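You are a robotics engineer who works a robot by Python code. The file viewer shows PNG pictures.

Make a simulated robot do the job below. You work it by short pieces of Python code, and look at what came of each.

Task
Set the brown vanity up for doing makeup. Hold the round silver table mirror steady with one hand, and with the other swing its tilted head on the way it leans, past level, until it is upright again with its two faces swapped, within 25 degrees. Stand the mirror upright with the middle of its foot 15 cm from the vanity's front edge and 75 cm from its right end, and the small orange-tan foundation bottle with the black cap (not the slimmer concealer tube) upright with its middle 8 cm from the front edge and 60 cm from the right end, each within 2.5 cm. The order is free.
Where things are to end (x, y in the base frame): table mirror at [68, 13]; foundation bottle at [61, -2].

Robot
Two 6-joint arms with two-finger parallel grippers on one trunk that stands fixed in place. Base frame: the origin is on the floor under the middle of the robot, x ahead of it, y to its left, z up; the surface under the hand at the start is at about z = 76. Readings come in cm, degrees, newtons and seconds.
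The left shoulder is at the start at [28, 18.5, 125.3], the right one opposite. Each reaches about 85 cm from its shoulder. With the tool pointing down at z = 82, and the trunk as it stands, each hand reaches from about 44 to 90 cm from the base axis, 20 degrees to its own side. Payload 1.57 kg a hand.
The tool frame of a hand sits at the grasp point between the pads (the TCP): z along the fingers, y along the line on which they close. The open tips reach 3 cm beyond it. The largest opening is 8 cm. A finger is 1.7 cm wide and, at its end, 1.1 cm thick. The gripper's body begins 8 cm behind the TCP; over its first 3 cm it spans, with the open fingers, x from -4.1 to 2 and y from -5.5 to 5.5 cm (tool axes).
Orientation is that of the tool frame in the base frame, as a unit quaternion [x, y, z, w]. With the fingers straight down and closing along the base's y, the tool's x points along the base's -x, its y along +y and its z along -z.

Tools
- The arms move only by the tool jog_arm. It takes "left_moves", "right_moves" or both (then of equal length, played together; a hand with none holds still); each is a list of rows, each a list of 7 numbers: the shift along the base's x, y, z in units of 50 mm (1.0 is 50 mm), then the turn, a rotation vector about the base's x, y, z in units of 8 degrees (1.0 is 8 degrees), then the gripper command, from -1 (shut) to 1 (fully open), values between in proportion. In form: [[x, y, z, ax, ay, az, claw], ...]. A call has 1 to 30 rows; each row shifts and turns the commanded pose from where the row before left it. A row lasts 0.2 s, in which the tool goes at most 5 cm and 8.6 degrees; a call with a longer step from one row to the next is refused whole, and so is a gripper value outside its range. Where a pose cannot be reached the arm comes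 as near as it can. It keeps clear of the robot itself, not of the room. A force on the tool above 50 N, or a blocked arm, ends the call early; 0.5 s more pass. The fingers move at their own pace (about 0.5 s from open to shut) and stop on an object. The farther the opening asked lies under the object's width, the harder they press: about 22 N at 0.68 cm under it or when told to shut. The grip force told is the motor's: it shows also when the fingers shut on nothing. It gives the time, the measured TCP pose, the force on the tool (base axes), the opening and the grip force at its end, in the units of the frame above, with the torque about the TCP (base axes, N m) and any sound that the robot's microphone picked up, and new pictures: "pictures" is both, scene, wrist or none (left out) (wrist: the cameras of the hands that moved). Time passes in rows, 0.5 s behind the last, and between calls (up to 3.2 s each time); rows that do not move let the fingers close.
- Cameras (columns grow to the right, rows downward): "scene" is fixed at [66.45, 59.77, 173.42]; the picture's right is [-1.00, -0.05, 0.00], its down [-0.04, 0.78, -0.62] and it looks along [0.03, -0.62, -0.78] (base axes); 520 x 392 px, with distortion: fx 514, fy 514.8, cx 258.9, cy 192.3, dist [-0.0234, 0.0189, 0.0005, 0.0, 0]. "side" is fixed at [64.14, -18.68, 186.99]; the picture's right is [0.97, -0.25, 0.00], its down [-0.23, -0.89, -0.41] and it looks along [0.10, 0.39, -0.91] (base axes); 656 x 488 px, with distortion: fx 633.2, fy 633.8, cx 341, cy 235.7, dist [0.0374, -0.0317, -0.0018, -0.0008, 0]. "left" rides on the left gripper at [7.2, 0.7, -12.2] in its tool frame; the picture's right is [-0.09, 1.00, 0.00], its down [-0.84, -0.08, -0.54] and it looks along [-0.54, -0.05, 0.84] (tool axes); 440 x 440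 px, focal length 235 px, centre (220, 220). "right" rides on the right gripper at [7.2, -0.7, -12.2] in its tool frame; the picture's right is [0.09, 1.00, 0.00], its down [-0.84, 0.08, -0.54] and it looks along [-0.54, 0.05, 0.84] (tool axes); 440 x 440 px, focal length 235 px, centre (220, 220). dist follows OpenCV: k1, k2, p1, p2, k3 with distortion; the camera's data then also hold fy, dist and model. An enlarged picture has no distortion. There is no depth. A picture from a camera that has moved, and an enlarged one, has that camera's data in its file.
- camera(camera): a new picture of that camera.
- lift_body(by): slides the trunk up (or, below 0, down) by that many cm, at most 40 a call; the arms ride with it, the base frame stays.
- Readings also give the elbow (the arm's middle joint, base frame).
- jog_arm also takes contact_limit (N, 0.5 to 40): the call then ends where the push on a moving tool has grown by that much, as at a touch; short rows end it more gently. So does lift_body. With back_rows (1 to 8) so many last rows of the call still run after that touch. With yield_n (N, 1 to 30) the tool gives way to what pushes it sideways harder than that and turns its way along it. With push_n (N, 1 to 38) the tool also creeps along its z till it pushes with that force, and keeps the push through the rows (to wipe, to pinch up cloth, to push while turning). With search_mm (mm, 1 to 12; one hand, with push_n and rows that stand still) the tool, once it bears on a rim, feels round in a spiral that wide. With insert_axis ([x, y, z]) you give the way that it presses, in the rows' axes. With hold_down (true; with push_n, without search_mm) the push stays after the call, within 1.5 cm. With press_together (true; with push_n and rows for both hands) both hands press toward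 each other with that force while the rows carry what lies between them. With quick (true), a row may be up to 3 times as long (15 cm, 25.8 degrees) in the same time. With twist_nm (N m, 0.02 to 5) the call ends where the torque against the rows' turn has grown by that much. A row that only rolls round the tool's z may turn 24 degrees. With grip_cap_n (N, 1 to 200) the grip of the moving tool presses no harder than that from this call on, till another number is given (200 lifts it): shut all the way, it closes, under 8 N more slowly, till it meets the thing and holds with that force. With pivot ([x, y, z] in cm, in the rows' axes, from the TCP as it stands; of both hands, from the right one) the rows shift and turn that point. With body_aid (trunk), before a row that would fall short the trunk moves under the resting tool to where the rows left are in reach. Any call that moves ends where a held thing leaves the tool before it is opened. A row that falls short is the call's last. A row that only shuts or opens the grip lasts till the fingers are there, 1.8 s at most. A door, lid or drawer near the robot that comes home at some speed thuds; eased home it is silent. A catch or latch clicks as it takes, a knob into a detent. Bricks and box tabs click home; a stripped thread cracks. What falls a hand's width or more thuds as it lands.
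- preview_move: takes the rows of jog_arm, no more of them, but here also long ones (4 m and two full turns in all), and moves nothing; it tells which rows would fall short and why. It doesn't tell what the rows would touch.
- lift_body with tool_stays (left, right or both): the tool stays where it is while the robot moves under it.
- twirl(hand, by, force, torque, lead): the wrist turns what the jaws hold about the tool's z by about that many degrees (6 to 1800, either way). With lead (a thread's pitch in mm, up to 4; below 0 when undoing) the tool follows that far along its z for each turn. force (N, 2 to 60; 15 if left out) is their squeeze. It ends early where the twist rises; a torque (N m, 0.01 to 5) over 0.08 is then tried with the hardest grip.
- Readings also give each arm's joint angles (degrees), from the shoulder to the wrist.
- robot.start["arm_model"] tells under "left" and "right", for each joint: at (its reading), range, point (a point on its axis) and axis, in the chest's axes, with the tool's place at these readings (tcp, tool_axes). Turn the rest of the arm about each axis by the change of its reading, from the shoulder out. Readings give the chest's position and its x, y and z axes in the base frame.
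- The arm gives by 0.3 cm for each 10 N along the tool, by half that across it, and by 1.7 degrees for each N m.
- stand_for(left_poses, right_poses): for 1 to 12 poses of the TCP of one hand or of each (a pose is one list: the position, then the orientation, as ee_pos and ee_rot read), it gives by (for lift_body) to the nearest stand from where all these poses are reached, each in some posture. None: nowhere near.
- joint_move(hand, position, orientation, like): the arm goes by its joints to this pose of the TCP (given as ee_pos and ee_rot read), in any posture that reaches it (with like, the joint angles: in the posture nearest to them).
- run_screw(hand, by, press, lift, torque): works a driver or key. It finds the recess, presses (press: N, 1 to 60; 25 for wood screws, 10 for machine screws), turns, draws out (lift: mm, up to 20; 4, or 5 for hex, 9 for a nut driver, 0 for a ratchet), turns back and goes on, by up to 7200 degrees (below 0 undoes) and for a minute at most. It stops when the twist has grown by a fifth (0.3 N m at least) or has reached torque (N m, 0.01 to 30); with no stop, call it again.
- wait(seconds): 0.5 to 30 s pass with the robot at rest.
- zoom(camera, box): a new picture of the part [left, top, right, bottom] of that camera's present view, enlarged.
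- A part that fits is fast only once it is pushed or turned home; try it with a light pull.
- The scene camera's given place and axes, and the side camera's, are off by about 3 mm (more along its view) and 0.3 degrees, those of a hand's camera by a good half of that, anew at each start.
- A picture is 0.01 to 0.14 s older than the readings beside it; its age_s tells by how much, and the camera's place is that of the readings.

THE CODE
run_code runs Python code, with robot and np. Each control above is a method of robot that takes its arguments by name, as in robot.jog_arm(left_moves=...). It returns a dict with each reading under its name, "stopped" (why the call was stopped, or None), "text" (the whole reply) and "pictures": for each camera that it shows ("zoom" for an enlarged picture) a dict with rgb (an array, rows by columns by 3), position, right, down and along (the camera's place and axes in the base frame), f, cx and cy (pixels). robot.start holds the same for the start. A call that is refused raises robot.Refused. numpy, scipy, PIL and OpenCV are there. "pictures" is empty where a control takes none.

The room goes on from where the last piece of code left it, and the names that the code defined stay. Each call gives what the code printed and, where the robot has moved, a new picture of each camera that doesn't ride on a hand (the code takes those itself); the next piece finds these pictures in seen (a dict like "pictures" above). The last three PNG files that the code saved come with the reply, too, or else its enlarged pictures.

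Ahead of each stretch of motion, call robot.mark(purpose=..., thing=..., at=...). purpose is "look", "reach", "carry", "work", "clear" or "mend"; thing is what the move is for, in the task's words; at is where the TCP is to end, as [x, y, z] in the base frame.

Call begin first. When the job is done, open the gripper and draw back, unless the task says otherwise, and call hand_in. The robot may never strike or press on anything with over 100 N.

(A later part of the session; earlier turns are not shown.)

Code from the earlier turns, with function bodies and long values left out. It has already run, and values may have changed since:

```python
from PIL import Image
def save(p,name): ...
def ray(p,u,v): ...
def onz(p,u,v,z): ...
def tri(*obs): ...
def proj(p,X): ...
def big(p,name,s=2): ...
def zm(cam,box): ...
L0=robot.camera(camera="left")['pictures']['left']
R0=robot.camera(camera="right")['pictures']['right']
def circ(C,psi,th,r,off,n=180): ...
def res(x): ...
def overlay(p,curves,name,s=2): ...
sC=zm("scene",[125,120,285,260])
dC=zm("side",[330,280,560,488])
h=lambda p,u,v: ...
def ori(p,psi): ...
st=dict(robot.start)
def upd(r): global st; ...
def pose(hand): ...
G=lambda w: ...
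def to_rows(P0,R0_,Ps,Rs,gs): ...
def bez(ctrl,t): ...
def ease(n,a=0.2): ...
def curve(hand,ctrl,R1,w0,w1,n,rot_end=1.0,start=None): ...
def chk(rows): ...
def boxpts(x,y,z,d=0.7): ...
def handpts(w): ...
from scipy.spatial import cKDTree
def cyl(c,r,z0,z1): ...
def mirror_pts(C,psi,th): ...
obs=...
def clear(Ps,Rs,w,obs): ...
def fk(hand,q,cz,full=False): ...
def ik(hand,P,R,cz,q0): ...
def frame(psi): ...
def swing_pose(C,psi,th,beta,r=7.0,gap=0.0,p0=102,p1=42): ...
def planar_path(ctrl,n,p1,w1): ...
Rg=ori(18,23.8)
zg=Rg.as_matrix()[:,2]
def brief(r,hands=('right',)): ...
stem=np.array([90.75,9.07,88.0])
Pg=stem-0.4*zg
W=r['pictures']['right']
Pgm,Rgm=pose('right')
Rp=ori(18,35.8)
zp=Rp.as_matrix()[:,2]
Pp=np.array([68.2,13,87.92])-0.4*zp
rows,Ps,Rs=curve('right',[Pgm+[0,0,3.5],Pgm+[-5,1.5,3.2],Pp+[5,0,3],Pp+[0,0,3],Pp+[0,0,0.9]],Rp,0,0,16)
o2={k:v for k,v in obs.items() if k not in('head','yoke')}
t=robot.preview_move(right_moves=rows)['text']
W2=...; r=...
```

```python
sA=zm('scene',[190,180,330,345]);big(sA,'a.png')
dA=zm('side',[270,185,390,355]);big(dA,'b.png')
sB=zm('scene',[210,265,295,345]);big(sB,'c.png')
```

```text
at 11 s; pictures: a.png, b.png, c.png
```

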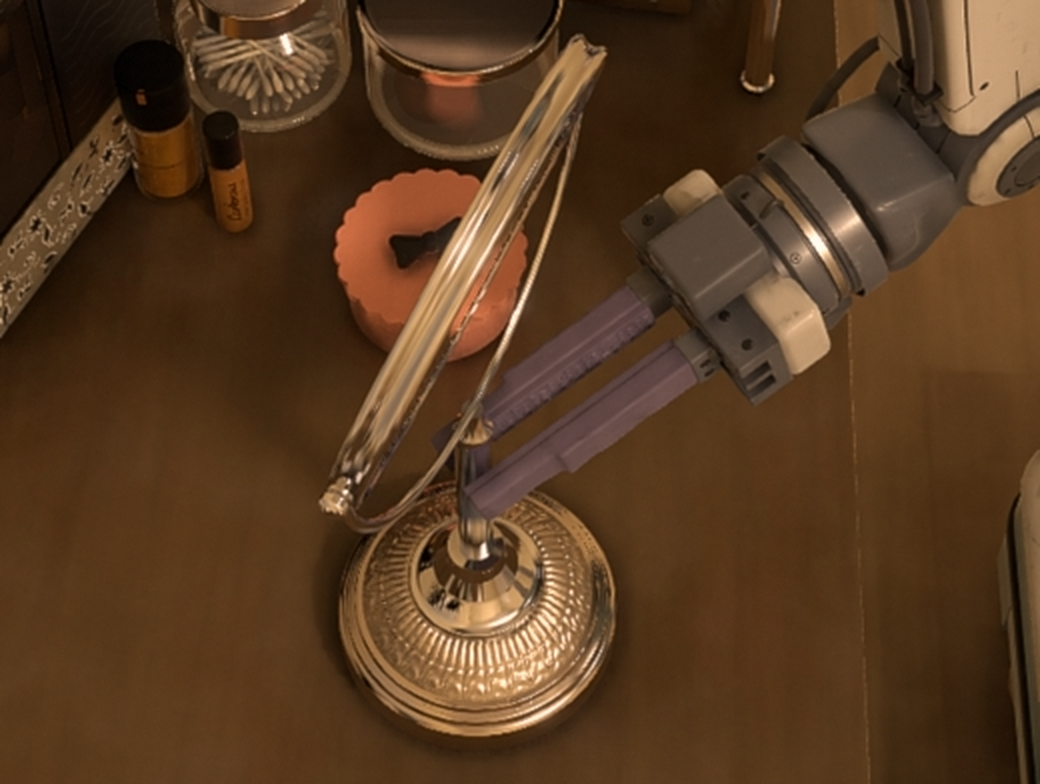

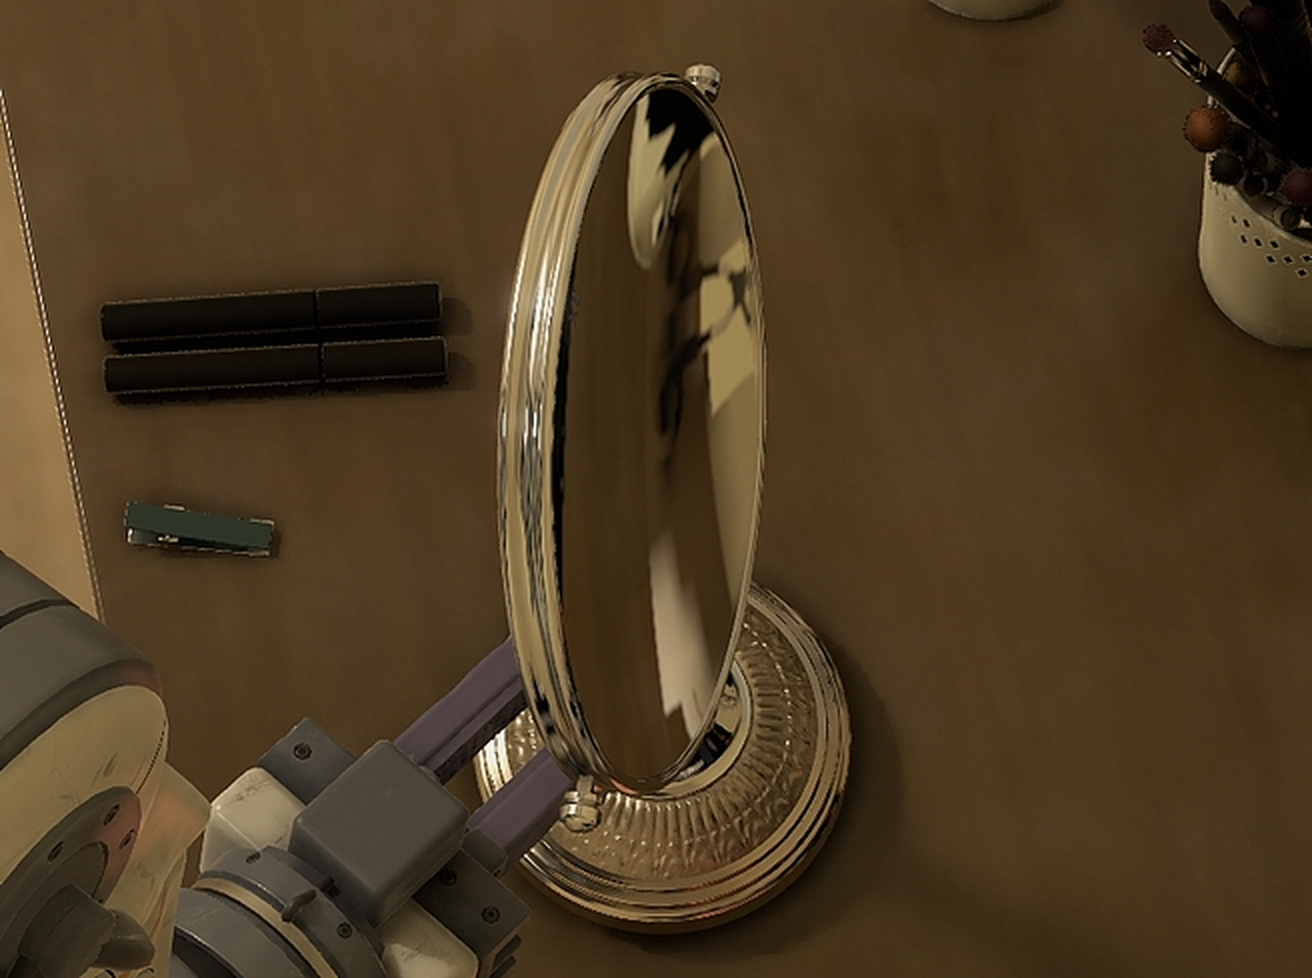

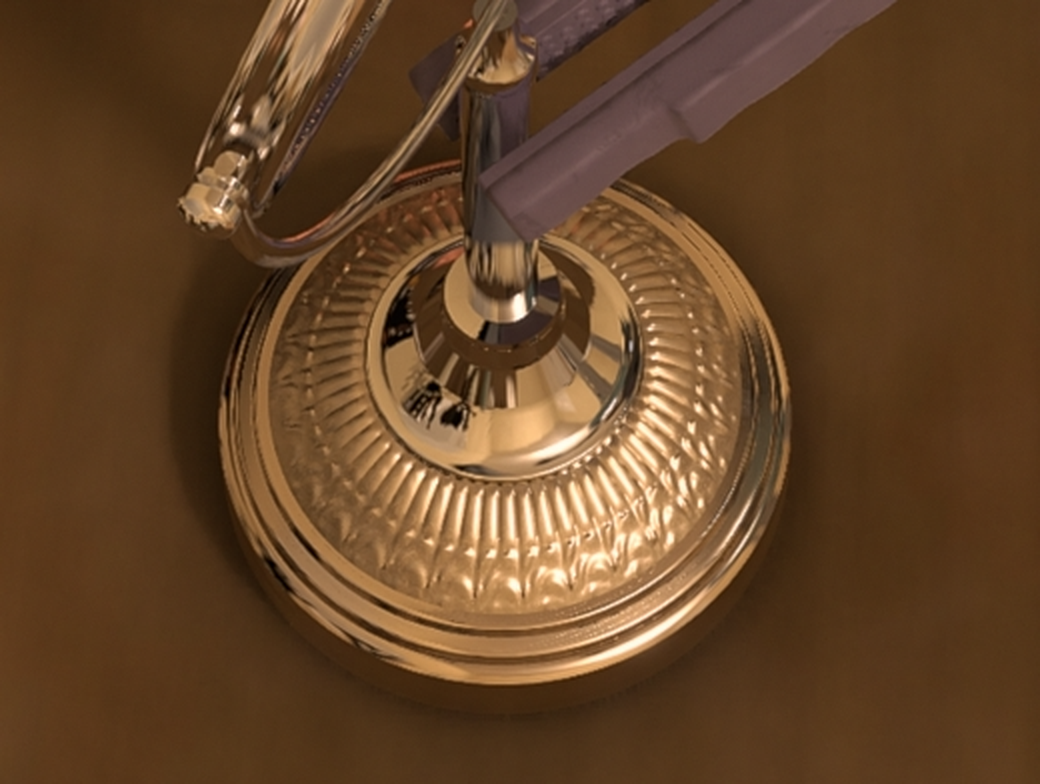

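```python
print('knob L',tri(h(sA,336,499),h(dA,703,78)))
print('knob R',onz(dA,580/2,812/2,103.7))
print('foot',tri(h(sB,505,424),h(dA,662,748)), onz(sB,505/2,424/2,77.5))
print('stem bottom',onz(sB,503/2,295/2,83.4),'stem top',onz(sB,497/2,60/2,92.78))
print('stem bottom W',tri(h(sB,503,295),h(W2,453,172)),'top',tri(h(sB,497,60),h(W2,429,478)))
P,R=pose('right');print(R.inv().apply(np.array([69.7,14,89])-P))
dC2=zm("side",[330,280,560,488]); dD2=zm("side",[420,185,540,345])
Image.fromarray(np.hstack([dC['rgb'],dC2['rgb']])).save('a.png'); big(dD2,'b.png')
sC2=zm("scene",[125,120,285,260]);Image.fromarray(np.hstack([sC['rgb'],sC2['rgb']])).save('c.png')
for u,v in[(3,95),(100,610)]: print('edge',onz(dA,u/2,v/2,76.3))
for u,v in[(836,60),(866,770)]: print('edge',onz(sA,u/2,v/2,76.3))
```

```text
knob L (array([ 74.15,  22.94, 103.81]), [0.21, 0.21])
knob R [ 66.81   4.95 103.7 ]
foot (array([70.46, 13.82, 77.26]), [0.15, 0.15]) [70.3  13.94 77.5 ]
stem bottom [70.26 14.01 83.4 ] stem top [70.25 14.08 92.78]
stem bottom W (array([70.19, 13.8 , 82.7 ]), [0.16, 0.16]) top (array([70.23, 14.07, 92.62]), [0.07, 0.07])
[0.36 0.18 1.98]
edge [54.5  41.98 76.3 ]
edge [54.37 22.98 76.3 ]
edge [ 53.92 -17.57  76.3 ]
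edge [53.91 19.76 76.3 ]
at 11 s; pictures: a.png, b.png, c.png
```

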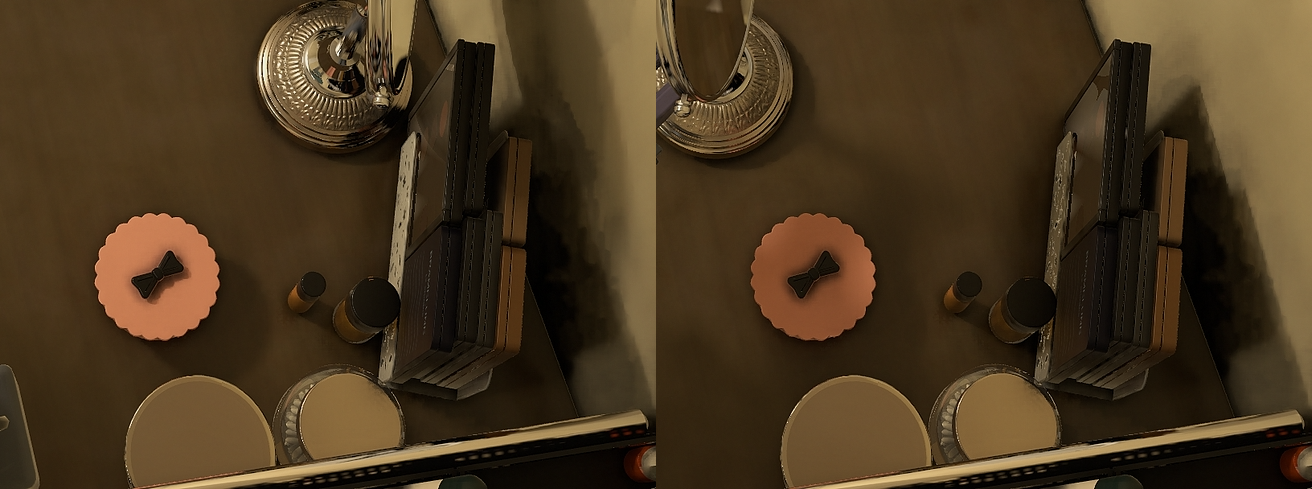

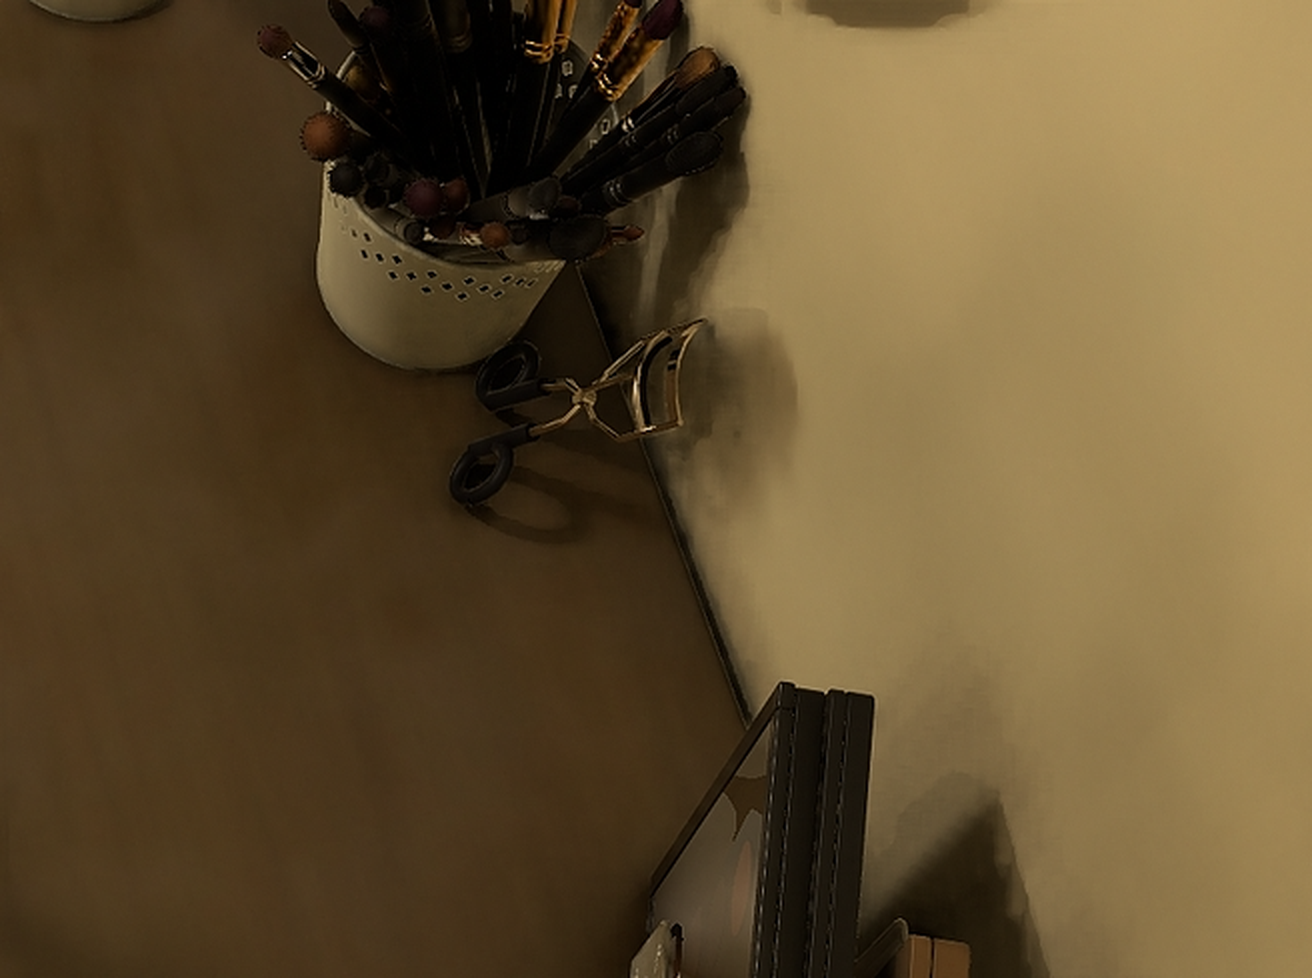

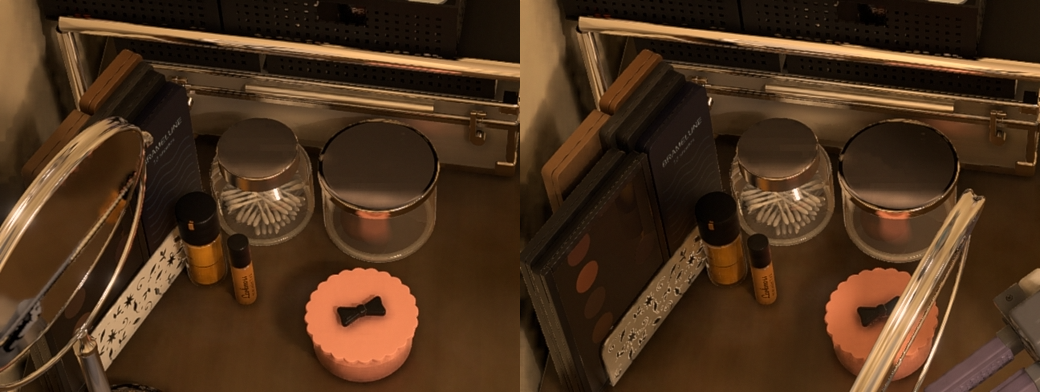

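```python
for u,v in[(66,112),(300,133),(600,164),(860,198),(130,360)]: print('R0 edge',onz(R0,u/2,v/2,76.3))
for u,v in[(200,231),(560,195)]: print('L0 edge',onz(L0,u/2,v/2,76.3))
stem=np.array([70.25,13.95,87.0]); Pg2=stem+0.6*zp
hd,yk=mirror_pts([70.35,13.98,103.7],67.8,15)
print(clear([Pg2,pose('right')[0]],[Rp]*2,3.2,{'head':hd,'yoke':yk,'pink':obs['pink']}))
robot.mark(purpose="mend",thing="table mirror",at=[round(float(v),1) for v in Pg2])
r=upd(robot.jog_arm(right_moves=[[0,0,0,0,0,0,G(3.4)]]));brief(r)
rows,Ps,Rs=curve('right',[Pg2],Rp,3.4,3.4,4)
r=upd(robot.jog_arm(right_moves=rows,pictures='wrist'));brief(r);print(Pg2)
W=r['pictures']['right']
overlay(W,[(np.array([[*stem[:2],83.4],[*stem[:2],92.8]]),'lime'),(pose('right')[0][None],'red')],'a.png')
```

```text
R0 edge [ 53.32 -61.98  76.3 ]
R0 edge [ 52.9  -33.47  76.3 ]
R0 edge [52.78  4.9  76.3 ]
R0 edge [53.48 40.57 76.3 ]
R0 edge [ 86.2  -62.81  76.3 ]
L0 edge [53.28 -3.34 76.3 ]
L0 edge [53.44 46.67 76.3 ]
{'head': (3.3, 'body', 1), 'yoke': (1.7, 'body', 1), 'pink': (7.9, 'body', 0)}
t 12.1 stopped None
right ('ee_pos', [68.33, 12.84, 89.89]) ('ee_rot', [-0.241, 0.762, 0.181, 0.573]) ('force', [-0.8, 0.3, 0.4]) ('wrist_torque', [0.01, -0.01, -0.01]) ('grip_width', 3.43) ('finger_force', 0.0) ('joint angles', [-40.0, 83.8, 0.0, 110.0, 4.8, -87.5, 1.2])
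   right joints allow a turn about the tool's z of: [170.0, -170.0]
t 13.4 stopped None
right ('ee_pos', [70.43, 14.21, 85.85]) ('ee_rot', [-0.254, 0.777, 0.18, 0.547]) ('force', [-0.7, 0.4, -0.4]) ('wrist_torque', [0.0, 0.01, 0.0]) ('grip_width', 3.43) ('finger_force', 0.0) ('joint angles', [-38.5, 88.0, 0.0, 100.3, 2.1, -78.6, 0.5])
   right joints allow a turn about the tool's z of: [170.0, -170.0]
[70.71 14.28 86.81]
at 13 s; pictures: scene, side, a.png
```

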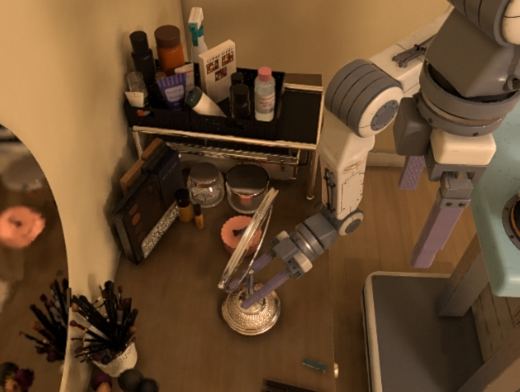

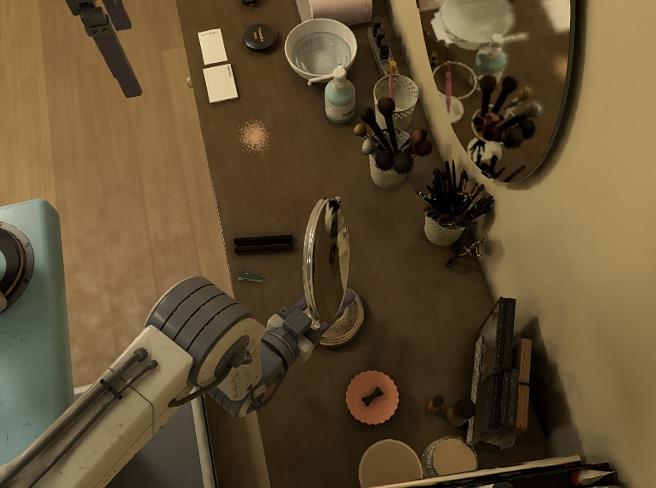

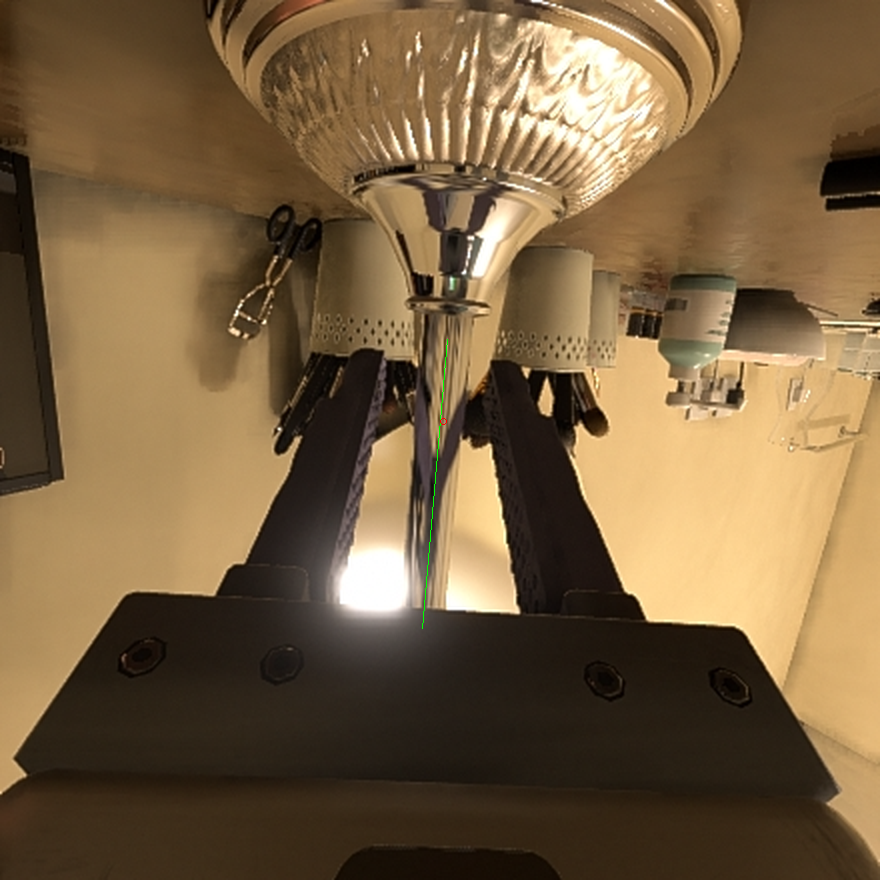

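```python
r=upd(robot.jog_arm(right_moves=[[0,0,0,0,0,0,-1],[0,0,0,0,0,0,-1],[0,0,0,0,0,0,-1]],pictures='wrist'));brief(r);Wa=r['pictures']['right']
robot.mark(purpose="carry",thing="table mirror",at=[68.3,13.1,85.8])
steps=[[0,0,.3],[0,0,.4],[-.2,-.1,.2],[-.5,-.25,0],[-.6,-.3,0],[-.5,-.25,0],[-.3,-.15,0],[0,0,0],[0,0,0]]
r=upd(robot.jog_arm(right_moves=[[s[0]/5,s[1]/5,s[2]/5,0,0,0,-1] for s in steps],pictures='wrist'));brief(r);Wb=r['pictures']['right']
Image.fromarray(np.hstack([Wa['rgb'],Wb['rgb']])).resize((1760,880)).save('a.png')
```

```text
t 14.3 stopped None
right ('ee_pos', [70.44, 14.23, 85.84]) ('ee_rot', [-0.252, 0.778, 0.178, 0.547]) ('force', [-0.4, 0.0, -0.2]) ('wrist_torque', [-0.04, -0.01, -0.02]) ('grip_width', 1.47) ('finger_force', 21.8) ('joint angles', [-38.6, 88.0, 0.0, 100.2, 2.3, -78.6, 0.4])
   right joints allow a turn about the tool's z of: [170.0, -170.0]
t 16.3 stopped None
right ('ee_pos', [68.37, 13.11, 86.7]) ('ee_rot', [-0.253, 0.778, 0.18, 0.547]) ('force', [0.6, -0.1, -8.4]) ('wrist_torque', [-0.03, -0.07, 0.02]) ('grip_width', 1.47) ('finger_force', 22.0) ('joint angles', [-39.4, 86.7, 0.0, 106.2, 2.9, -83.2, 0.8])
   right joints allow a turn about the tool's z of: [170.0, -170.0]
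at 16 s; pictures: scene, side, a.png
```

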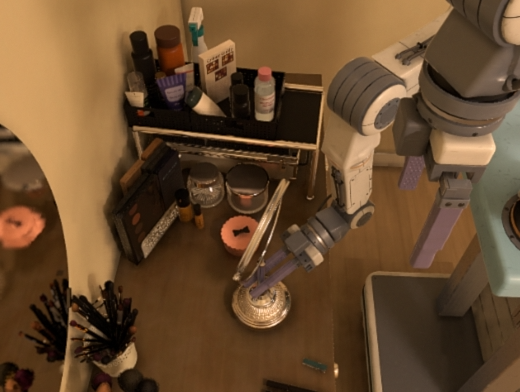

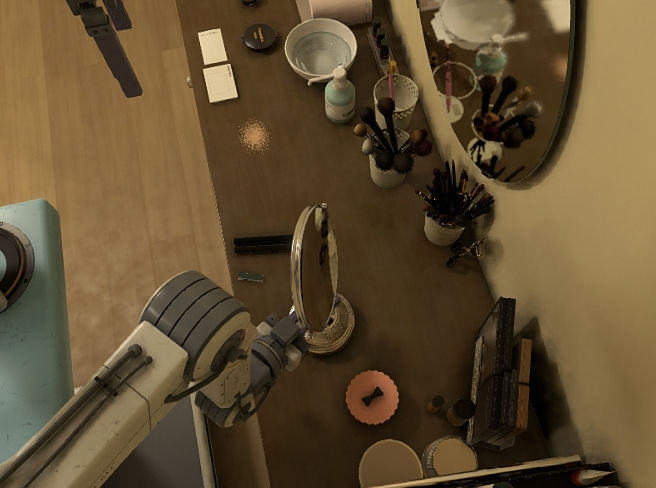

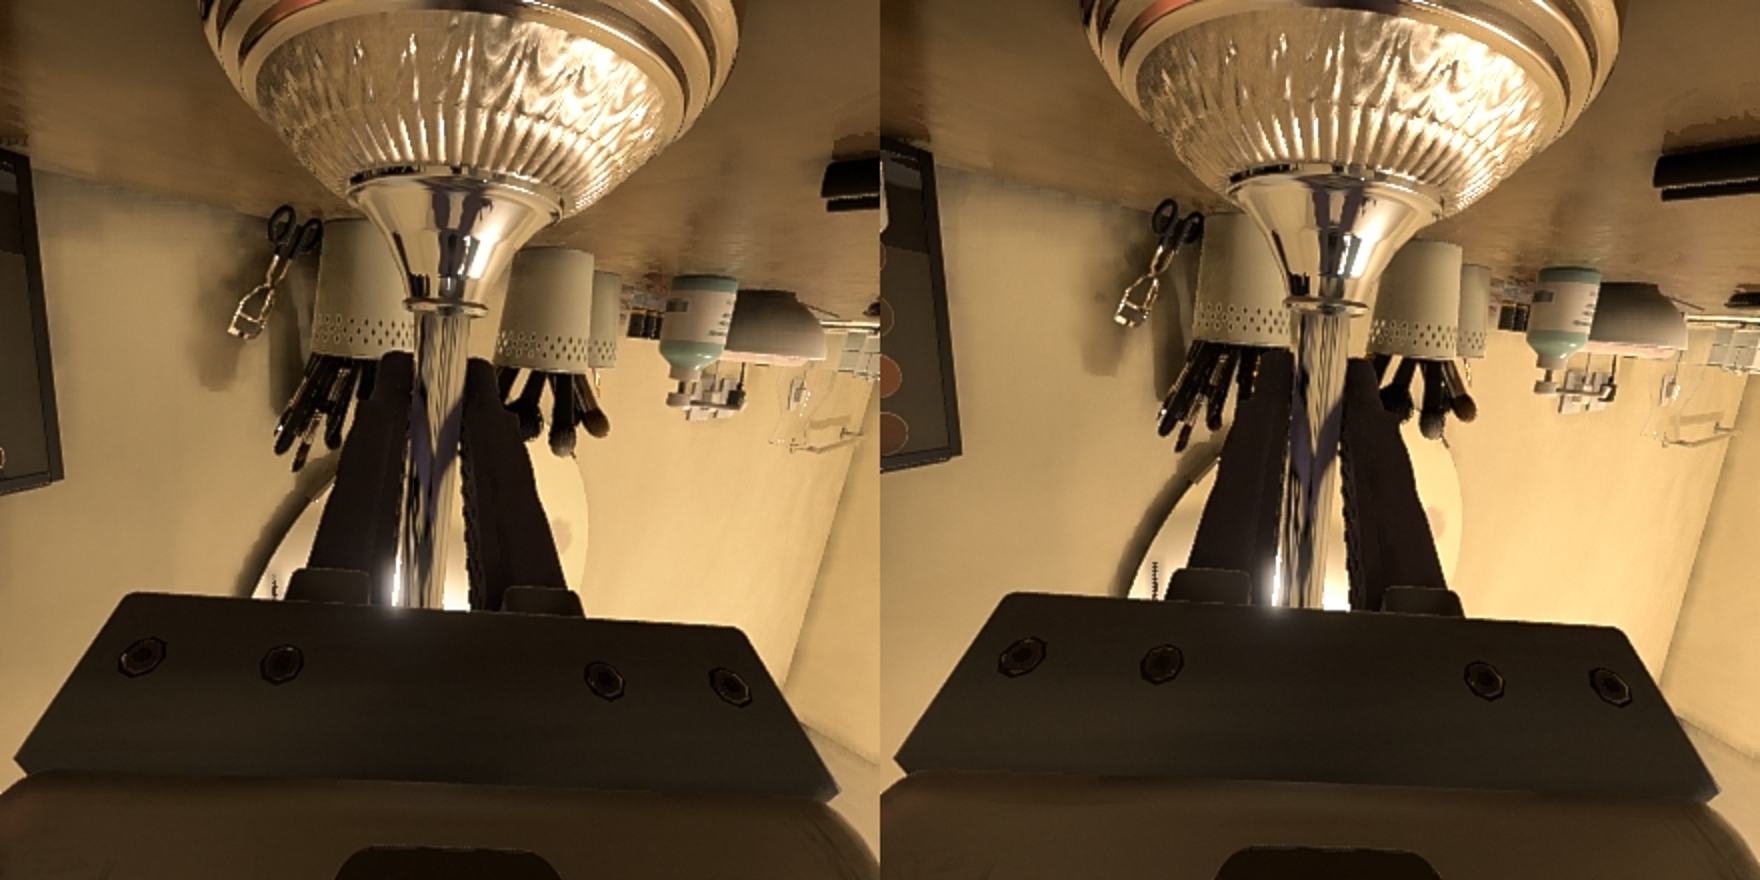

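```python
r=upd(robot.jog_arm(right_moves=[[0,0,-d/5,0,0,0,-1] for d in(.35,.3,.17,.1,0,0)],contact_limit=14));brief(r)
sA=zm('scene',[200,170,340,340]);big(sA,'a.png')
dA=zm('side',[260,190,380,360]);big(dA,'b.png')
```

```text
t 17.6 stopped None
right ('ee_pos', [68.13, 13.06, 85.95]) ('ee_rot', [-0.253, 0.777, 0.18, 0.548]) ('force', [-1.0, -0.3, -6.4]) ('wrist_torque', [0.02, -0.04, -0.03]) ('grip_width', 1.47) ('finger_force', 21.9) ('joint angles', [-39.5, 88.2, 0.0, 104.6, 3.1, -83.1, 0.9])
   right joints allow a turn about the tool's z of: [170.0, -170.0]
at 18 s; pictures: scene, side, a.png, b.png
```

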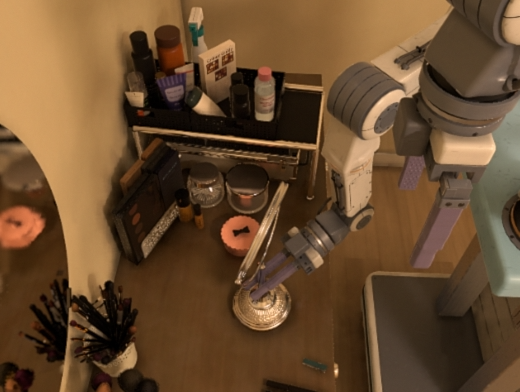

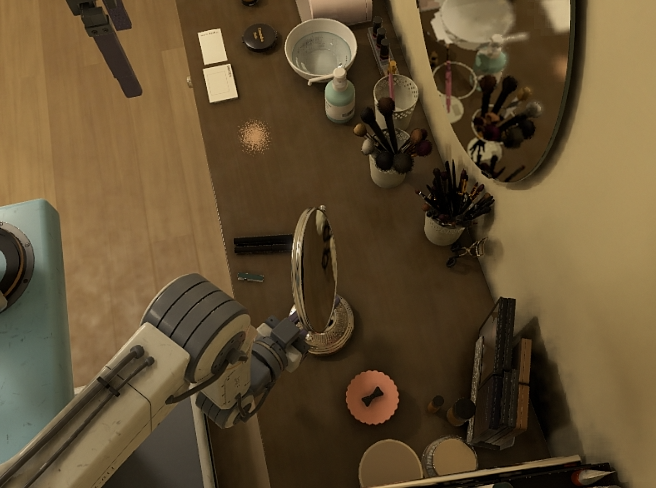

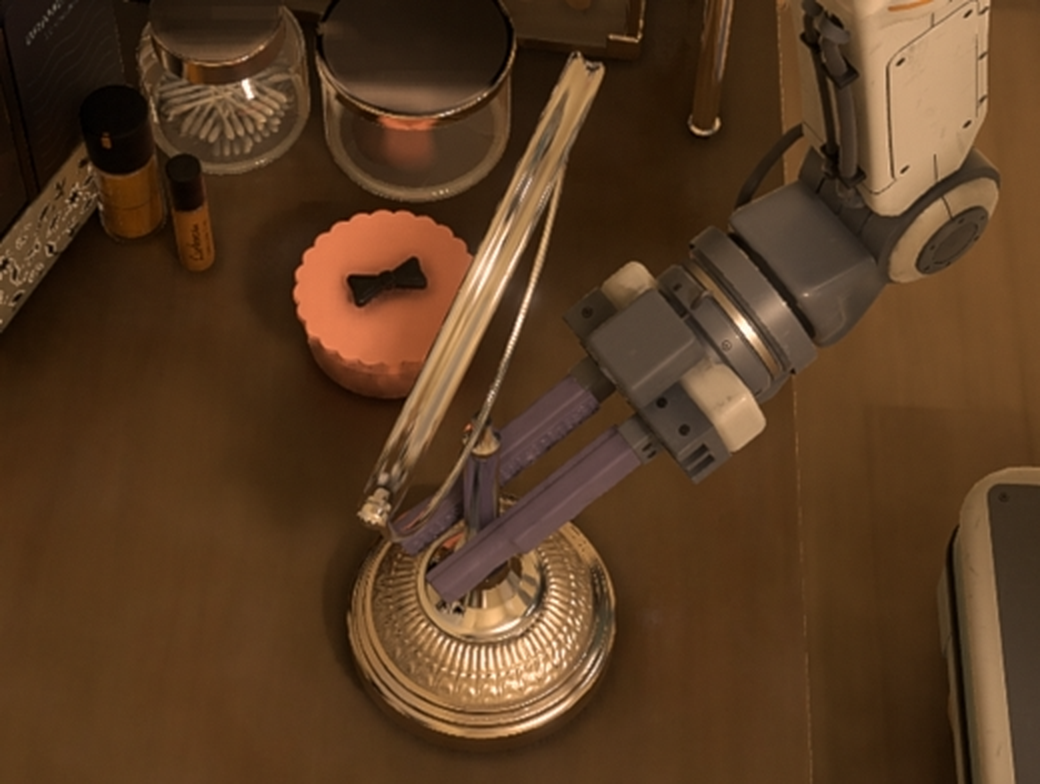

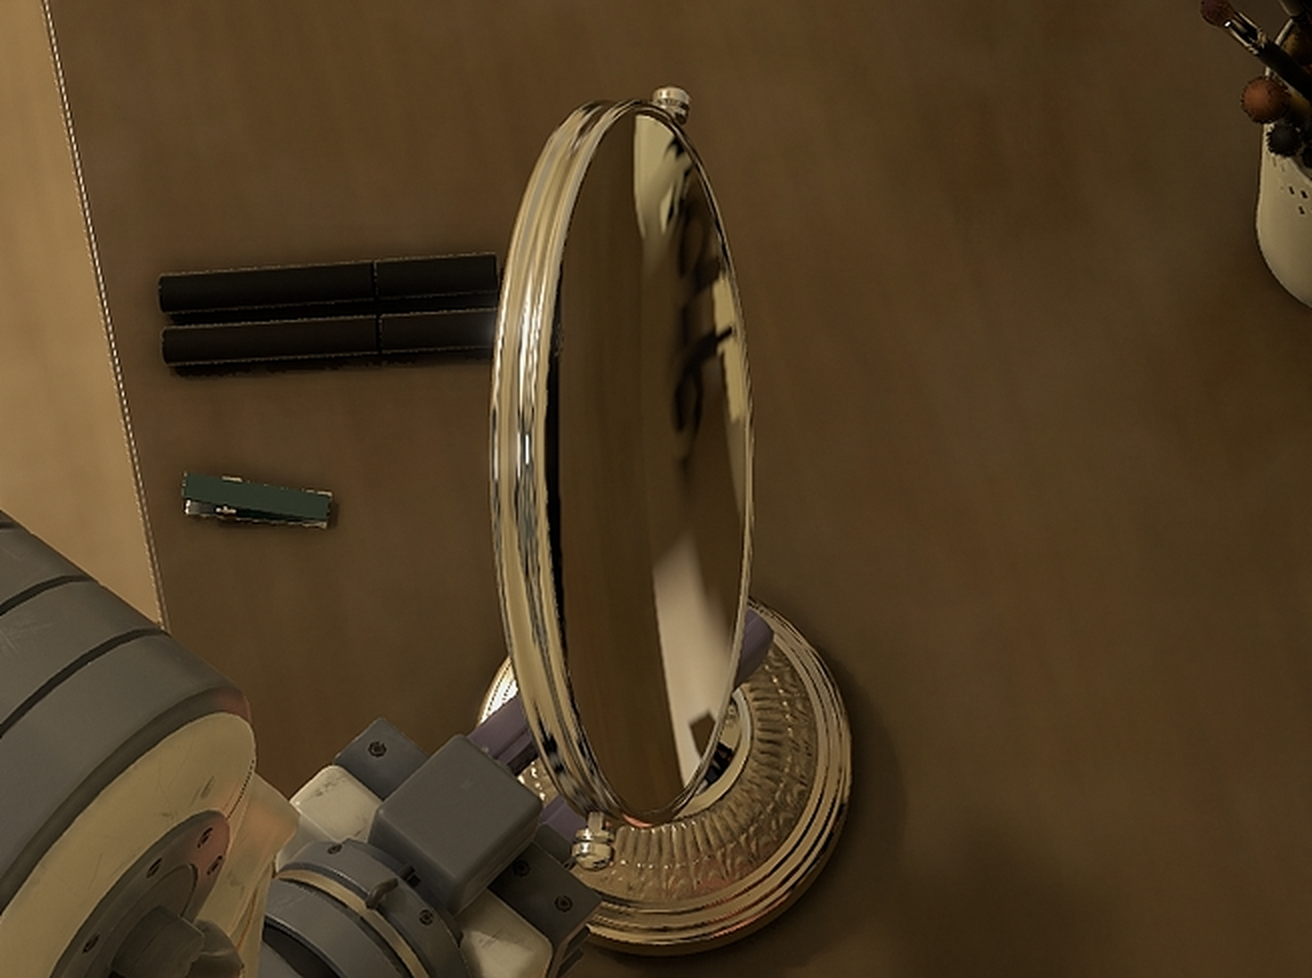

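```python
kL,_=tri(h(sA,374,512),h(dA,671,99));kR=onz(dA,592/2,851/2,103.75);print(kL,kR,onz(dA,671/2,99/2,103.75))
print('foot',tri(h(sA,481,616),h(dA,663,765)))
d=onz(dA,671/2,99/2,103.75)-kR;psi=np.degrees(np.arctan2(d[1],d[0]));C1=kL-d/2;C1[2]=103.65;print(psi,C1)
overlay(dA,[(circ(C1+[.2,0,0],psi,14.7,8.5,.7),'lime')],'a.png')
BETA=33
ths=np.linspace(8,180,28)
SP=[swing_pose(C1,psi,t,BETA) for t in ths]
q=np.array(st['left_joint angles'])
Pr,Rr=pose('right');rh=np.vstack([Rr.apply(v)+Pr for v in handpts(1.5).values()])
for t,(P,R) in list(zip(ths,SP))[::3]:
    q,e=ik('left',P,R,125.25,q);hd,yk=mirror_pts(C1,psi,t)
    H=handpts(0);dd={k:round(float(cKDTree(np.vstack([hd,yk])).query(R.apply(v)+P)[0].min()),1) for k,v in H.items()}
    print(round(t),P,q.round(0),round(e,2),dd,clear([P],[R],0,{'rh':rh}))
```

```text
[ 71.6   22.14 103.8 ] [ 65.39   3.62 103.75] [ 71.79  22.17 103.75]
foot (array([68.37, 12.79, 77.4 ]), [0.17, 0.17])
70.9653628059832 [ 68.4   12.87 103.65]
8 [ 70.1   14.01 113.28] [  7.  43.   0.  85.  25.  79. -33.] 0.0 {'fing': 0.2, 'body': 8.3, 'cam': 11.0, 'wrist': 14.3} {'rh': (99,)}
27 [ 67.7   14.84 113.17] [  9.  38.   0.  95.  27.  72. -40.] 0.0 {'fing': 0.2, 'body': 8.5, 'cam': 11.2, 'wrist': 14.5} {'rh': (99,)}
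46 [ 65.31  15.66 112.25] [ 12.  33.   0. 107.  31.  63. -51.] 0.0 {'fing': 0.3, 'body': 8.6, 'cam': 11.5, 'wrist': 14.6} {'rh': (99,)}
65 [ 63.31  16.35 110.57] [ 15.  31.   0. 116.  38.  55. -64.] 0.0 {'fing': 0.3, 'body': 8.5, 'cam': 11.6, 'wrist': 14.6} {'rh': (14.7, 'fing', 0)}
84 [ 61.94  16.82 108.31] [ 18.  31.   0. 124.  47.  48. -81.] 0.0 {'fing': 0.3, 'body': 8.3, 'cam': 11.8, 'wrist': 14.4} {'rh': (12.4, 'fing', 0)}
104 [ 61.37  17.02 105.73] [  21.   35.    0.  128.   59.   44. -100.] 0.0 {'fing': 0.2, 'body': 7.7, 'cam': 11.8, 'wrist': 13.9} {'rh': (10.0, 'fing', 0)}
123 [ 61.57  16.95 103.27] [  23.   40.    0.  131.   73.   44. -120.] 0.0 {'fing': 0.2, 'body': 6.7, 'cam': 11.8, 'wrist': 13.0} {'rh': (7.8, 'fing', 0)}
142 [ 62.37  16.67 101.18] [  25.   46.    0.  131.   84.   46. -137.] 0.0 {'fing': 0.1, 'body': 5.6, 'cam': 11.9, 'wrist': 11.9} {'rh': (6.3, 'fing', 0)}
161 [63.74 16.2  99.47] [  25.   52.    0.  129.   92.   51. -149.] 0.0 {'fing': 0.2, 'body': 4.4, 'cam': 11.8, 'wrist': 10.4} {'rh': (5.3, 'fing', 0)}
180 [65.55 15.58 98.33] [  25.   57.    0.  127.   97.   56. -158.] 0.0 {'fing': 0.2, 'body': 3.1, 'cam': 11.3, 'wrist': 8.5} {'rh': (5.2, 'fing', 0)}
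at 18 s; pictures: a.png
```

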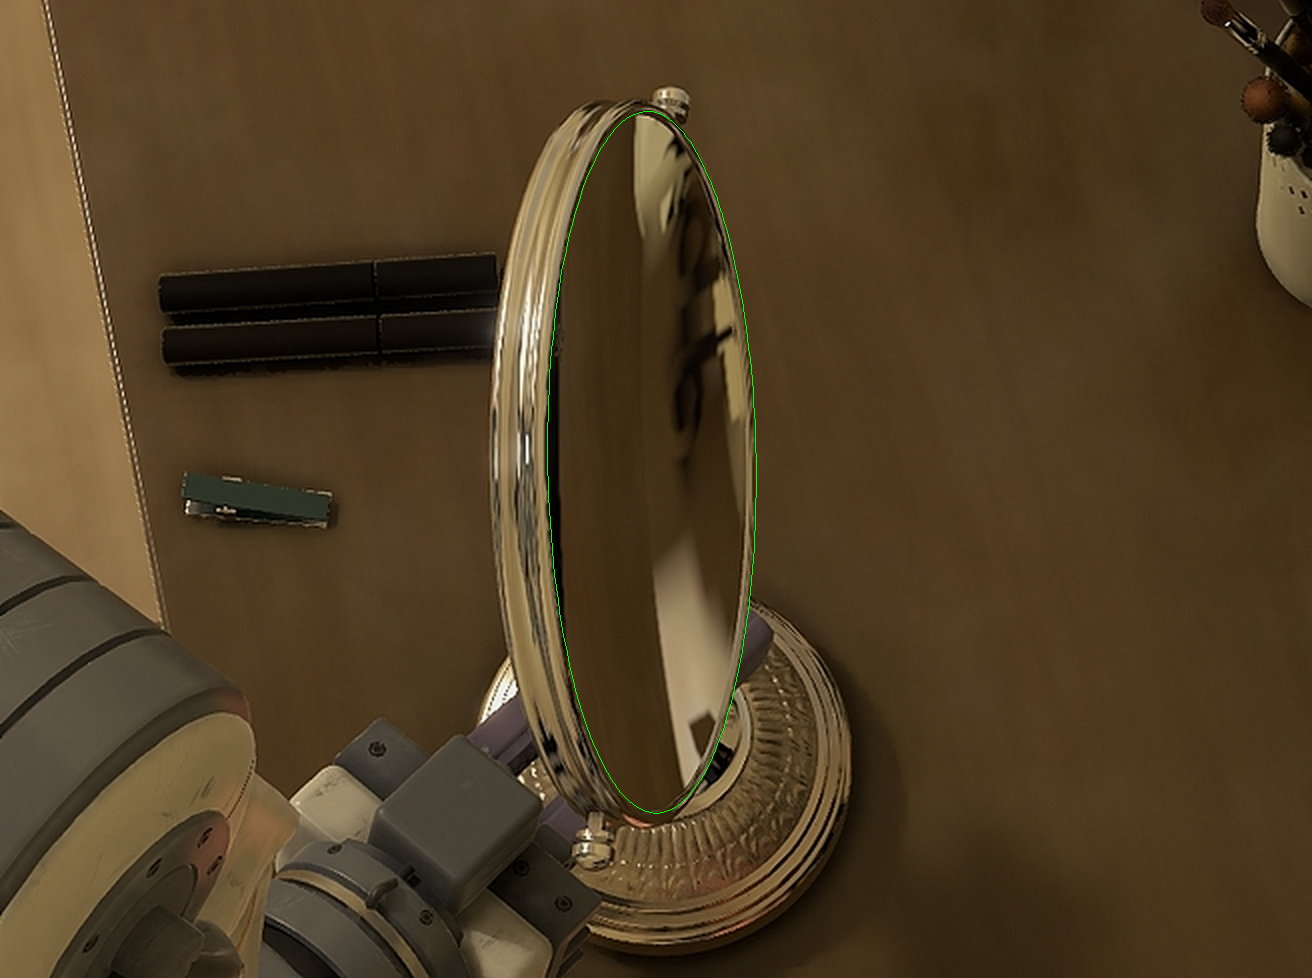

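```python
C1=np.array([68.2,12.87,103.62]);psi=71.0
P3,R3=swing_pose(C1,psi,3,BETA); z3_=R3.as_matrix()[:,2]
rowsA,Ps,Rs=curve('left',[P3-12*z3_,P3],R3,8,0,11,rot_end=.9)
hd,yk=mirror_pts(C1,psi,14.7);print(clear(Ps,Rs,1,{'head':hd,'yoke':yk}));chk(rowsA)
def swing_rows(t0,ts):
    P0,R0_=swing_pose(C1,psi,t0,BETA);S_=[swing_pose(C1,psi,t,BETA) for t in ts]
    return to_rows(P0,R0_,[s[0] for s in S_],[s[1] for s in S_],[-1]*len(ts))
t=robot.preview_move(left_moves=rowsA+swing_rows(3,np.linspace(13,183,18)))['text'];print(t)
if 'every row' in t:
    robot.mark(purpose="reach",thing="table mirror's head",at=[round(float(v),1) for v in P3])
    rr=[[0,0,-(0.08 if i<3 else 0)/5,0,0,0,-1] for i in range(len(rowsA))]
    r=upd(robot.jog_arm(left_moves=rowsA,right_moves=rr,pictures='wrist'));brief(r,('left','right'));print(P3,R3.as_quat())
    overlay(r['pictures']['left'],[(circ(C1,psi,14.7,8.5,-.7),'lime')],'a.png')
    big(zm('scene',[170,130,340,340]),'b.png')
```

```text
{'head': (1.2, 'fing', 10), 'yoke': (10.2, 'fing', 10)}
11 rows; max step 3.96 max turn 4.79
every row is in reach
t 20.4 stopped None
left ('ee_pos', [70.12, 13.85, 113.19]) ('ee_rot', [0.129, 0.945, -0.262, -0.146]) ('force', [-0.5, -0.4, -0.1]) ('wrist_torque', [-0.04, -0.01, 0.01]) ('grip_width', 0.0) ('finger_force', 16.9) ('joint angles', [6.5, 43.1, 0.0, 84.9, 25.1, 78.6, -33.0])
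right ('ee_pos', [68.1, 13.05, 85.93]) ('ee_rot', [-0.253, 0.776, 0.179, 0.549]) ('force', [-2.0, 0.6, 1.8]) ('wrist_torque', [-0.11, -0.02, -0.08]) ('grip_width', 1.47) ('finger_force', 21.9) ('joint angles', [-39.6, 88.2, 0.0, 104.5, 3.2, -83.2, 0.8])
   left joints allow a turn about the tool's z of: [140.0, -200.0]
   right joints allow a turn about the tool's z of: [170.0, -170.0]
[ 70.46  13.82 113.16] [ 0.13  0.95 -0.26 -0.15]
at 20 s; pictures: scene, side, a.png, b.png
```

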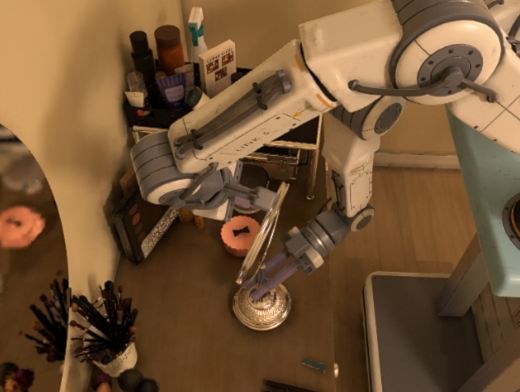

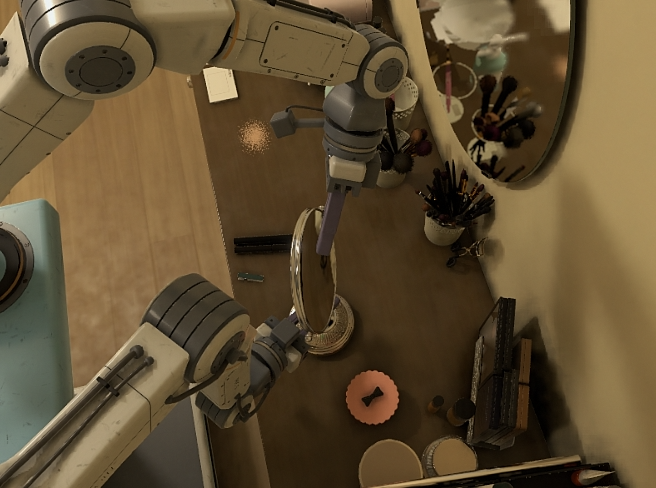

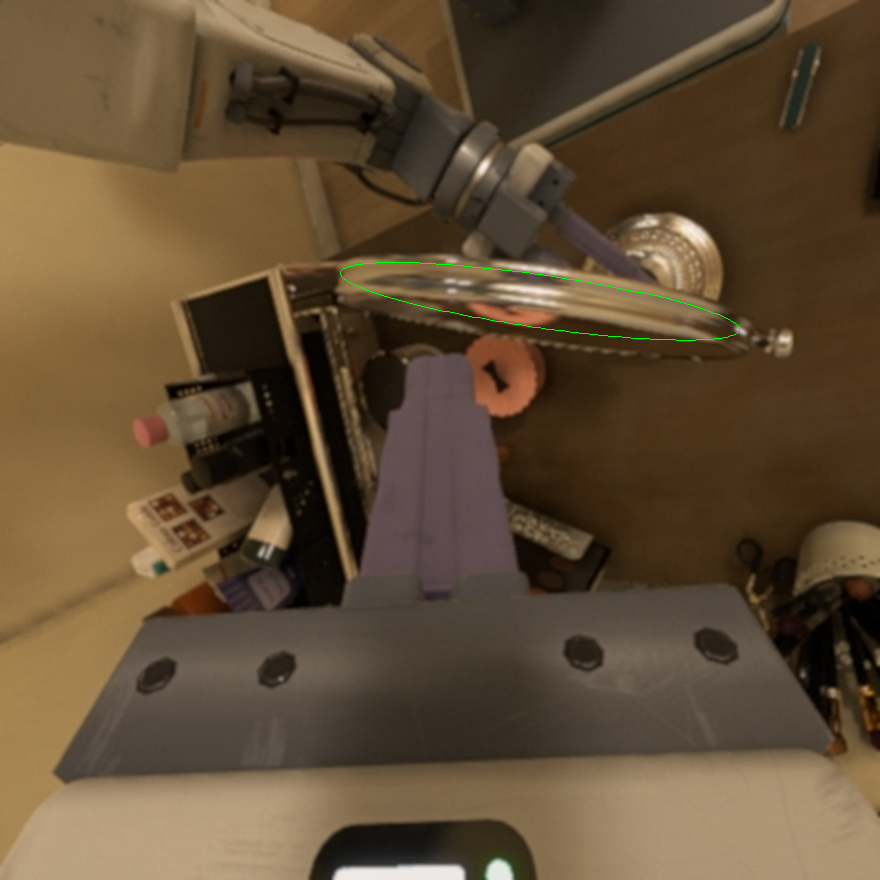

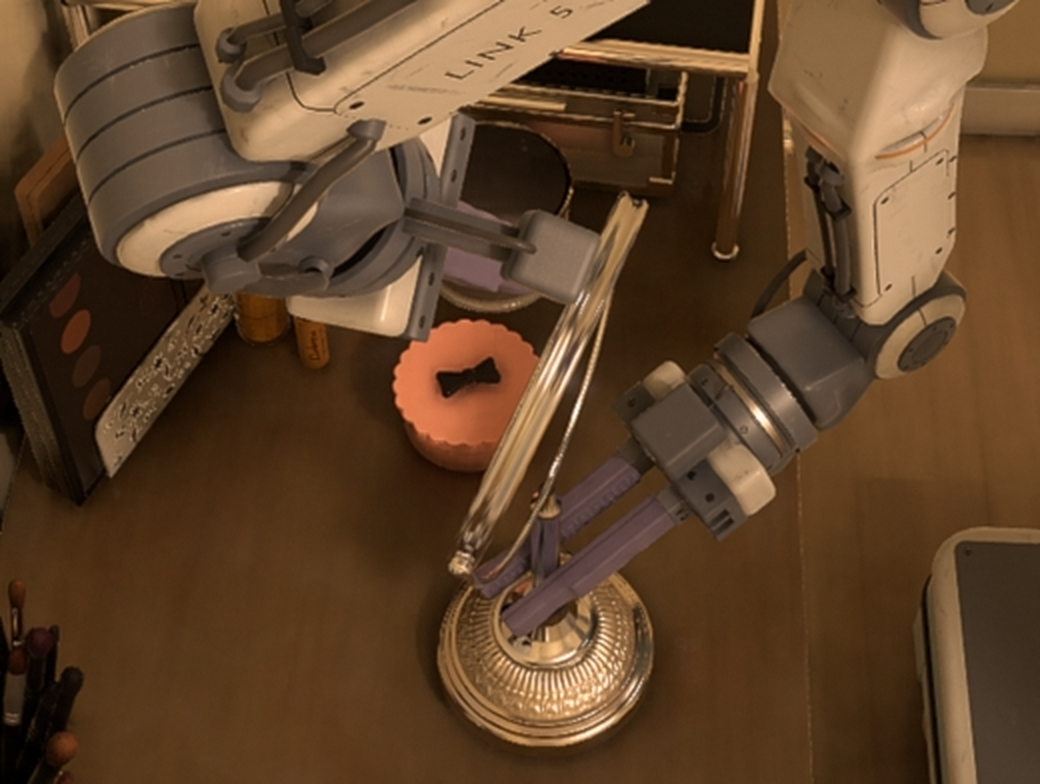

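```python
Pend,_=swing_pose(C1,psi,180,BETA)
robot.mark(purpose="work",thing="table mirror's head",at=[round(float(v),1) for v in Pend])
r=upd(robot.jog_arm(left_moves=swing_rows(3,np.linspace(6.7,55,14)),contact_limit=12,pictures='wrist'));brief(r,('left','right'));print(swing_pose(C1,psi,55,BETA)[0])
def show(th,r):
    cv=[(circ(C1,psi,th,8.5,.7),'lime')]
    overlay(r['pictures']['left'],cv,'a.png')
    overlay(zm('side',[240,190,400,360]),cv,'b.png')
show(55,r)
```

```text
t 23.9 stopped None
left ('ee_pos', [63.97, 16.01, 111.54]) ('ee_rot', [0.163, 0.944, -0.284, -0.024]) ('force', [0.9, -0.2, 0.8]) ('wrist_torque', [0.02, 0.0, -0.03]) ('grip_width', 0.0) ('finger_force', 17.2) ('joint angles', [13.6, 30.9, 0.0, 112.3, 34.1, 59.0, -56.9])
right ('ee_pos', [68.1, 13.04, 85.93]) ('ee_rot', [-0.253, 0.776, 0.179, 0.55]) ('force', [-1.9, 2.4, 3.2]) ('wrist_torque', [-0.05, -0.06, -0.07]) ('grip_width', 1.47) ('finger_force', 22.5) ('joint angles', [-39.6, 88.3, 0.0, 104.5, 3.2, -83.3, 0.8])
   left joints allow a turn about the tool's z of: [110.0, -230.0]
[ 64.12  16.   111.54]
at 24 s; pictures: scene, side, a.png, b.png
```

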